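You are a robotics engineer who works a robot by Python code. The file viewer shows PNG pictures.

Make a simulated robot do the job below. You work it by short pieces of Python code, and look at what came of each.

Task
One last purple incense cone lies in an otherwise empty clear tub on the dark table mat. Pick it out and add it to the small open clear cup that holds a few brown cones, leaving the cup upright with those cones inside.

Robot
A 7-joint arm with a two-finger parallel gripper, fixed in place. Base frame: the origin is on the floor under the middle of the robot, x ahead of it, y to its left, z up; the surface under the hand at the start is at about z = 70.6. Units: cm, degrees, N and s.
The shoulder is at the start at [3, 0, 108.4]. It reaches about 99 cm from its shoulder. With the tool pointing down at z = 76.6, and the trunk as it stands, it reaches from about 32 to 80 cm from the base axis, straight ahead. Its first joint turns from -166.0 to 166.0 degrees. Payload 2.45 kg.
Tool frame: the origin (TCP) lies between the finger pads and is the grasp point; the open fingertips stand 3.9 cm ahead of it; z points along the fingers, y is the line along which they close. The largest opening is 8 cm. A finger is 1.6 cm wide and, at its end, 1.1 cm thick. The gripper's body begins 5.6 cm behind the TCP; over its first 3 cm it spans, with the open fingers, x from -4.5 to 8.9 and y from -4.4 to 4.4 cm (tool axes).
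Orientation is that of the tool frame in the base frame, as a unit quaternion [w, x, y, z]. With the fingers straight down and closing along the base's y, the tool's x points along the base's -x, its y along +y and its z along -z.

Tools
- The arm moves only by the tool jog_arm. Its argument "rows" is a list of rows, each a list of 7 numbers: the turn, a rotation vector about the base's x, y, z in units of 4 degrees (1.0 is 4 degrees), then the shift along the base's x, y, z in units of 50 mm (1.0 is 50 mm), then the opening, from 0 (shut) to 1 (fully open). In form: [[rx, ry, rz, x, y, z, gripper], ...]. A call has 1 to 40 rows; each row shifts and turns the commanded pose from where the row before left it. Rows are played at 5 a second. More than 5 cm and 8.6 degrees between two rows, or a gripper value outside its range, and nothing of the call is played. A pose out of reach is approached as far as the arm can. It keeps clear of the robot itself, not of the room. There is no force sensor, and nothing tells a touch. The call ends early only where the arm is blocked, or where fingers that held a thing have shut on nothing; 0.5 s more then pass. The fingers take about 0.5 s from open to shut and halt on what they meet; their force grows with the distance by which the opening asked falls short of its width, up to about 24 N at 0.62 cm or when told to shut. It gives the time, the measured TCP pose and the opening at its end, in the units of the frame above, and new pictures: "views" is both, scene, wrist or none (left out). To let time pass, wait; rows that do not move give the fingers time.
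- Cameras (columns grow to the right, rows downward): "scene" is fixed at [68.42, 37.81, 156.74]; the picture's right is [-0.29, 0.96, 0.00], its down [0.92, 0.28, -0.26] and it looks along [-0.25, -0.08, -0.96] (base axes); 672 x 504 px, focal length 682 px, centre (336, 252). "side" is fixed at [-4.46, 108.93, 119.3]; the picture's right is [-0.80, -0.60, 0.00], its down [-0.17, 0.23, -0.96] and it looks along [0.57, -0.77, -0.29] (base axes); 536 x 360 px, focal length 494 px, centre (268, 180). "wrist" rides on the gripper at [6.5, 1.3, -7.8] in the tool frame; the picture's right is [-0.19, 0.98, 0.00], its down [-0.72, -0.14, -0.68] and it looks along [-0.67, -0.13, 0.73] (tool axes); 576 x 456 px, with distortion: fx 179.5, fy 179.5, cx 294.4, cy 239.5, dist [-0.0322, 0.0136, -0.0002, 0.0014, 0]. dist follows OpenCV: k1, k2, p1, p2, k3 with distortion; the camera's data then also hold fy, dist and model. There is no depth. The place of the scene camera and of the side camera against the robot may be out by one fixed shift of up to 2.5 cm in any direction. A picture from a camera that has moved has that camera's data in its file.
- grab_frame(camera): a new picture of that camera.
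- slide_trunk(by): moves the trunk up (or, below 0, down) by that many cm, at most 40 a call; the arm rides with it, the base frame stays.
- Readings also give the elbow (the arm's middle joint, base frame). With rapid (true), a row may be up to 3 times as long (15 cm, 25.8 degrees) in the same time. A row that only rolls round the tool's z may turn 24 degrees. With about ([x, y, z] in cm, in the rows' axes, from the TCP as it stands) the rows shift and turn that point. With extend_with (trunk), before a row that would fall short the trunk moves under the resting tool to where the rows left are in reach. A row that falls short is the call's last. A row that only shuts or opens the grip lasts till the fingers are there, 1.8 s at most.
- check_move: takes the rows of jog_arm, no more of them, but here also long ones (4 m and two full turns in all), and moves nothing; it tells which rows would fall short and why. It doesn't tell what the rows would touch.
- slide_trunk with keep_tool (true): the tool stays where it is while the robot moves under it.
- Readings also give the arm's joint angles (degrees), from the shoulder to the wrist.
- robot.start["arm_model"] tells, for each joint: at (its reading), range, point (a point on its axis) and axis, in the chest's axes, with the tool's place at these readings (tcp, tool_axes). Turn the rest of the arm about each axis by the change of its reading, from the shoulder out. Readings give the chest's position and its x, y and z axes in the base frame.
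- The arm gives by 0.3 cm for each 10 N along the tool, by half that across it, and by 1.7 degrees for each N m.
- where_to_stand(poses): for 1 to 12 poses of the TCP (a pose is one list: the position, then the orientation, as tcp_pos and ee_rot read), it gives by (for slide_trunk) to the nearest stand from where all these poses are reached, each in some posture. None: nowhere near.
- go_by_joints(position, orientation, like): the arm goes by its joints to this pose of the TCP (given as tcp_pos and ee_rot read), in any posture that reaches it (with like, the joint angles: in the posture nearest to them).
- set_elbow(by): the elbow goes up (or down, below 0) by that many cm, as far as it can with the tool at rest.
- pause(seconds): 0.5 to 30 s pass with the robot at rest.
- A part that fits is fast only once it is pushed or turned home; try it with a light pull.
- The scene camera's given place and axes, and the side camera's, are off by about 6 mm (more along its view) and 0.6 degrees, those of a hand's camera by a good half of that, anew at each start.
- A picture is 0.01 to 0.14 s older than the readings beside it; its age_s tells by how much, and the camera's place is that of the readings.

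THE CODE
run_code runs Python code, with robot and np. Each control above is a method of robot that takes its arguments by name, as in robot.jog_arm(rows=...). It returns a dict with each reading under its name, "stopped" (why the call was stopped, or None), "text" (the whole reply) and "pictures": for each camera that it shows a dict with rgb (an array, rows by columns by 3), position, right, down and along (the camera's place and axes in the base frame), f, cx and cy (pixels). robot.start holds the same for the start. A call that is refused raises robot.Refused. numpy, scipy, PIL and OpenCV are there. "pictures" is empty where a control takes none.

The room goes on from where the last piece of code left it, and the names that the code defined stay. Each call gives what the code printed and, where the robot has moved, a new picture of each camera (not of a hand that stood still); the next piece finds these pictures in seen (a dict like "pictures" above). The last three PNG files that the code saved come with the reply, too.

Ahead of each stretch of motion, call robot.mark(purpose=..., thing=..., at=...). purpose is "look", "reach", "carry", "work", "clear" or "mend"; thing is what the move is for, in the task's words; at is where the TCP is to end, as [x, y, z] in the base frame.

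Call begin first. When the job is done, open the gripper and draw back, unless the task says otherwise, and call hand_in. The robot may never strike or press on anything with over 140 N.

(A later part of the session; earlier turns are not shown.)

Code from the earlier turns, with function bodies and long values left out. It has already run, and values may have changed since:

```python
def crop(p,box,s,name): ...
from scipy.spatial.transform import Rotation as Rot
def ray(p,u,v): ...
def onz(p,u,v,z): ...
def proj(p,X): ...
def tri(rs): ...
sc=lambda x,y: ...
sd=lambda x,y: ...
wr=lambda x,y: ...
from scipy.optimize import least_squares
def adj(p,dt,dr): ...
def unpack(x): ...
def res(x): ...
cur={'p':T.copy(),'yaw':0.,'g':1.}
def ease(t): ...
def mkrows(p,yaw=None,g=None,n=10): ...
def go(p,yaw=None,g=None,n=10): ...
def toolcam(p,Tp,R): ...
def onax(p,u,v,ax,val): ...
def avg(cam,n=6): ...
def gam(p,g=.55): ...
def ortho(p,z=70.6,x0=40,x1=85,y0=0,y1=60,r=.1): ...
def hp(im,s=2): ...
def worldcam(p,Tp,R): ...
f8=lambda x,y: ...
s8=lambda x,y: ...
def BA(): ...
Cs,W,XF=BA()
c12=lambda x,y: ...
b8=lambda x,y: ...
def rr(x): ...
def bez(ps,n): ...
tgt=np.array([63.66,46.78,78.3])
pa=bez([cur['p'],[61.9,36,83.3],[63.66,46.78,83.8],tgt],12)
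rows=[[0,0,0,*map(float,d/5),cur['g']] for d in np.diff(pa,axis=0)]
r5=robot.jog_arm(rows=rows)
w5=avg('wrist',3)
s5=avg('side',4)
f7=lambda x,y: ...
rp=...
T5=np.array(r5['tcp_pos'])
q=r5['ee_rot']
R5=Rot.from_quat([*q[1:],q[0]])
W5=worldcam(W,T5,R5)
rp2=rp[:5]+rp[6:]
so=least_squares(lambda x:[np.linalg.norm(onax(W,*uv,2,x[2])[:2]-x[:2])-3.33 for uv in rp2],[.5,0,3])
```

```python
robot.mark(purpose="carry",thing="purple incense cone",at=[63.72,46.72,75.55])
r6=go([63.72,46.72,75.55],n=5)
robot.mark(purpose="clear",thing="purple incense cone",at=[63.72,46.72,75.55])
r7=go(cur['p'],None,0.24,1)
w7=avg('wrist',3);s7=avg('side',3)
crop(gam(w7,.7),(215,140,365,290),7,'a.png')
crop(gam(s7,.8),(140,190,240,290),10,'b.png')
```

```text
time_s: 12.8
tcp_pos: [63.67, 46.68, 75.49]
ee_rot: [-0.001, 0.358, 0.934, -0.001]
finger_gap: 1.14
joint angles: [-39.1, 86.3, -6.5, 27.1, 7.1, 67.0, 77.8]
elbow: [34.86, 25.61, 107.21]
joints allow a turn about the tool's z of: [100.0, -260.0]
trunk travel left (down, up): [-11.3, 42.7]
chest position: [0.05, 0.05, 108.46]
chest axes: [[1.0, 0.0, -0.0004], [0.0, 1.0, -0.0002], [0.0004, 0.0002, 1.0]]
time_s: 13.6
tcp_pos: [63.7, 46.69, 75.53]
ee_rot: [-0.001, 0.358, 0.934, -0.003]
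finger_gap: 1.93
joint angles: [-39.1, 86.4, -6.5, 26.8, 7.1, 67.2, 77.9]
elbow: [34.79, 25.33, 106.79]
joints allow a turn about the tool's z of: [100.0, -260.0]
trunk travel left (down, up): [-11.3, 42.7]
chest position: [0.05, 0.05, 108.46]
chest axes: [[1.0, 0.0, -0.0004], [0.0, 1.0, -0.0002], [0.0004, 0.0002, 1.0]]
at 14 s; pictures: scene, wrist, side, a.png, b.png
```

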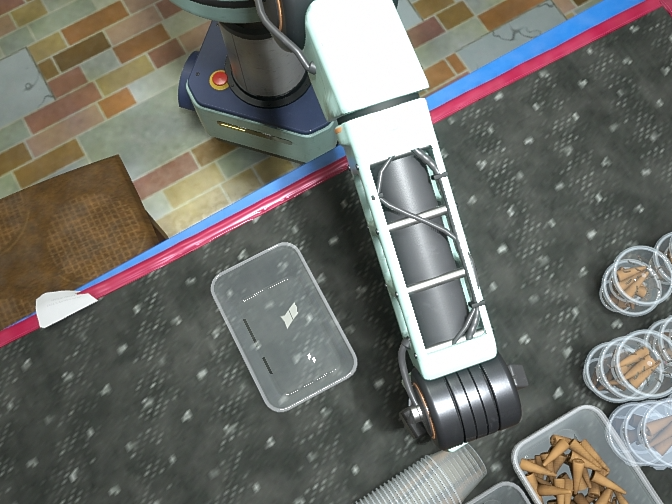

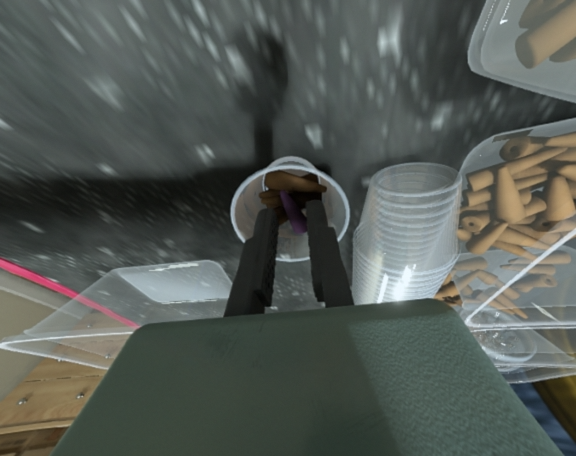

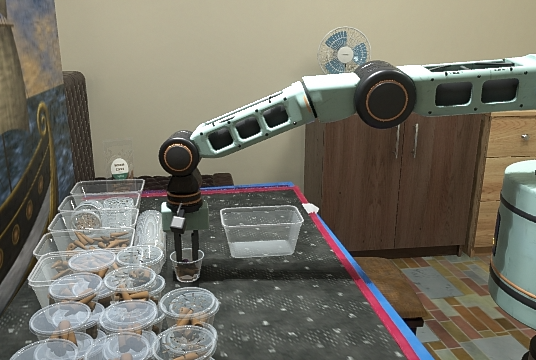

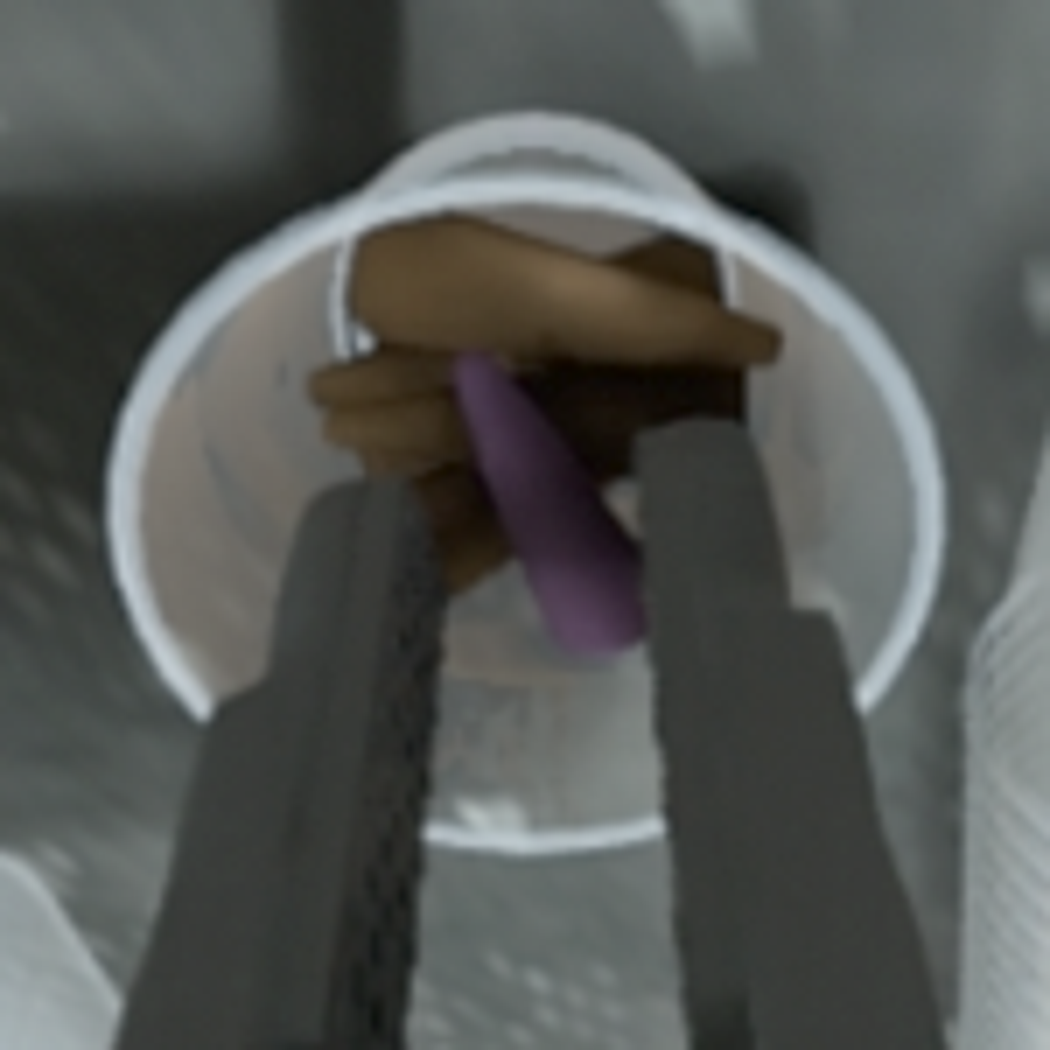

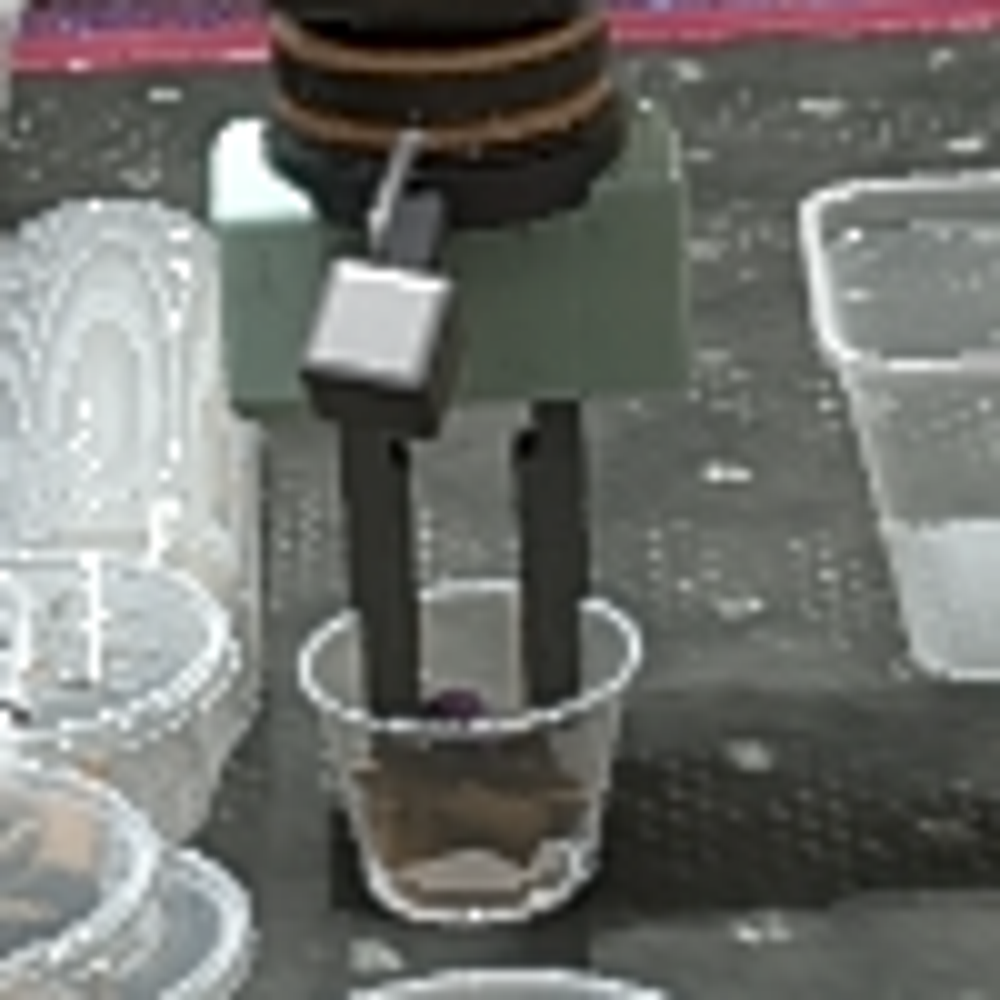

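```python
end=np.array([58.5,41,92.])
pa=bez([cur['p'],cur['p']+[0,0,9],cur['p']+[0,0,13],end],10)
gs=[float(np.interp(z,[82,91.5],[.24,1])) for z in pa[1:,2]]
rows=[[0,0,0,*map(float,d/5),g] for d,g in zip(np.diff(pa,axis=0),gs)]
robot.mark(purpose="clear",thing="small open clear cup",at=end.tolist())
r8=robot.jog_arm(rows=rows);cur.update(p=end,g=1.);print(r8['text'])
c8=avg('scene',3);sd8=avg('side',3)
crop(c8,(398,365,478,445),10,'a.png')
crop(gam(sd8,.8),(160,190,320,295),7,'b.png')
```

```text
time_s: 16.0
tcp_pos: [58.56, 41.01, 91.96]
ee_rot: [0.001, 0.358, 0.934, 0.002]
finger_gap: 8.0
joint angles: [-40.1, 54.2, -6.9, 68.3, 6.7, 57.6, 74.5]
elbow: [30.01, 22.52, 129.19]
joints allow a turn about the tool's z of: [120.0, -280.0]
trunk travel left (down, up): [-11.3, 42.7]
chest position: [0.04, 0.04, 108.46]
chest axes: [[1.0, 0.0, -0.0003], [0.0, 1.0, -0.0001], [0.0003, 0.0001, 1.0]]
at 16 s; pictures: scene, wrist, side, a.png, b.png
```

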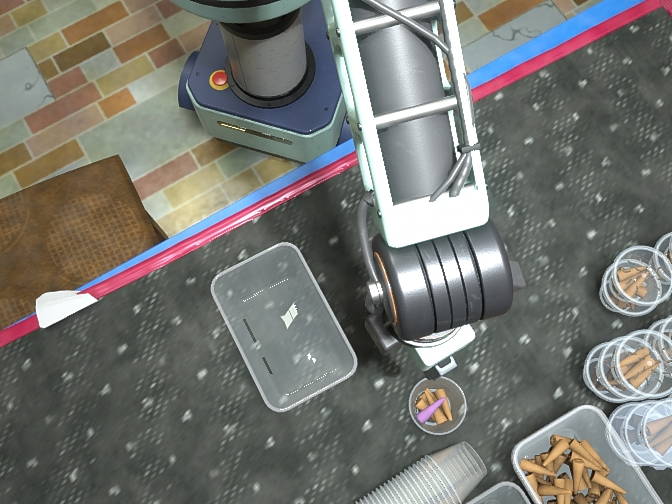

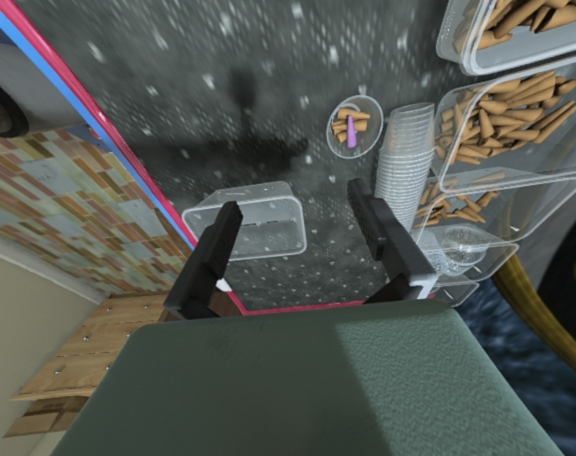

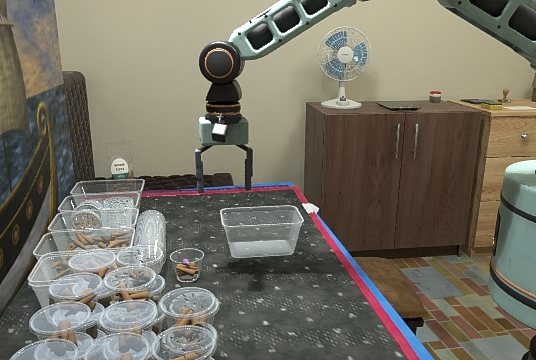

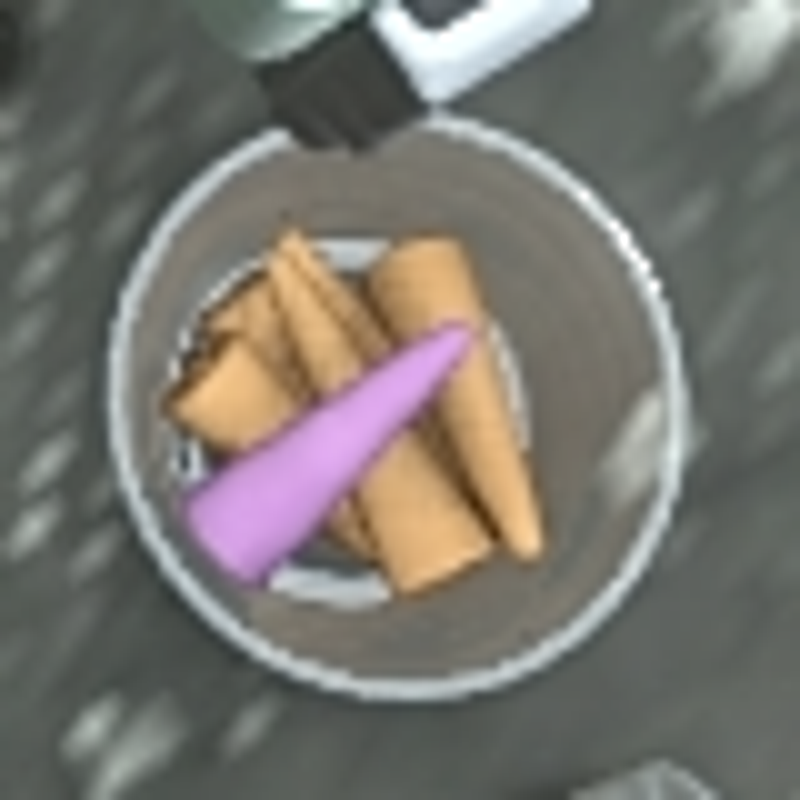

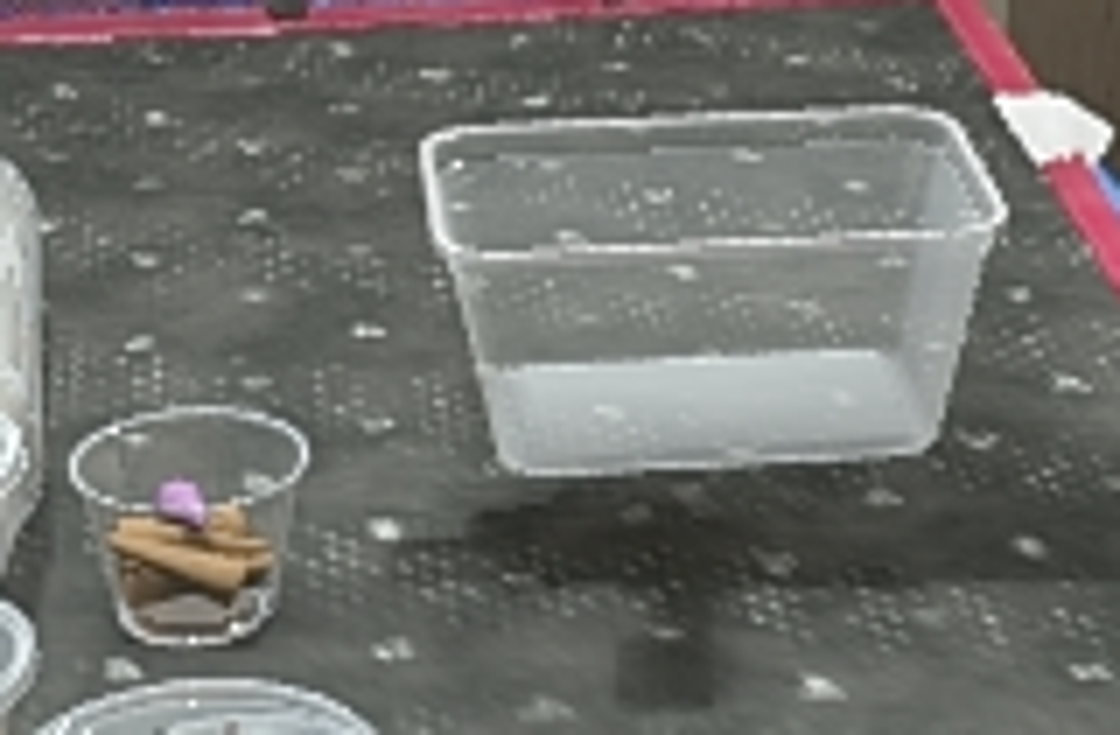

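Request:
hand_in()

```text
Handed in.
```

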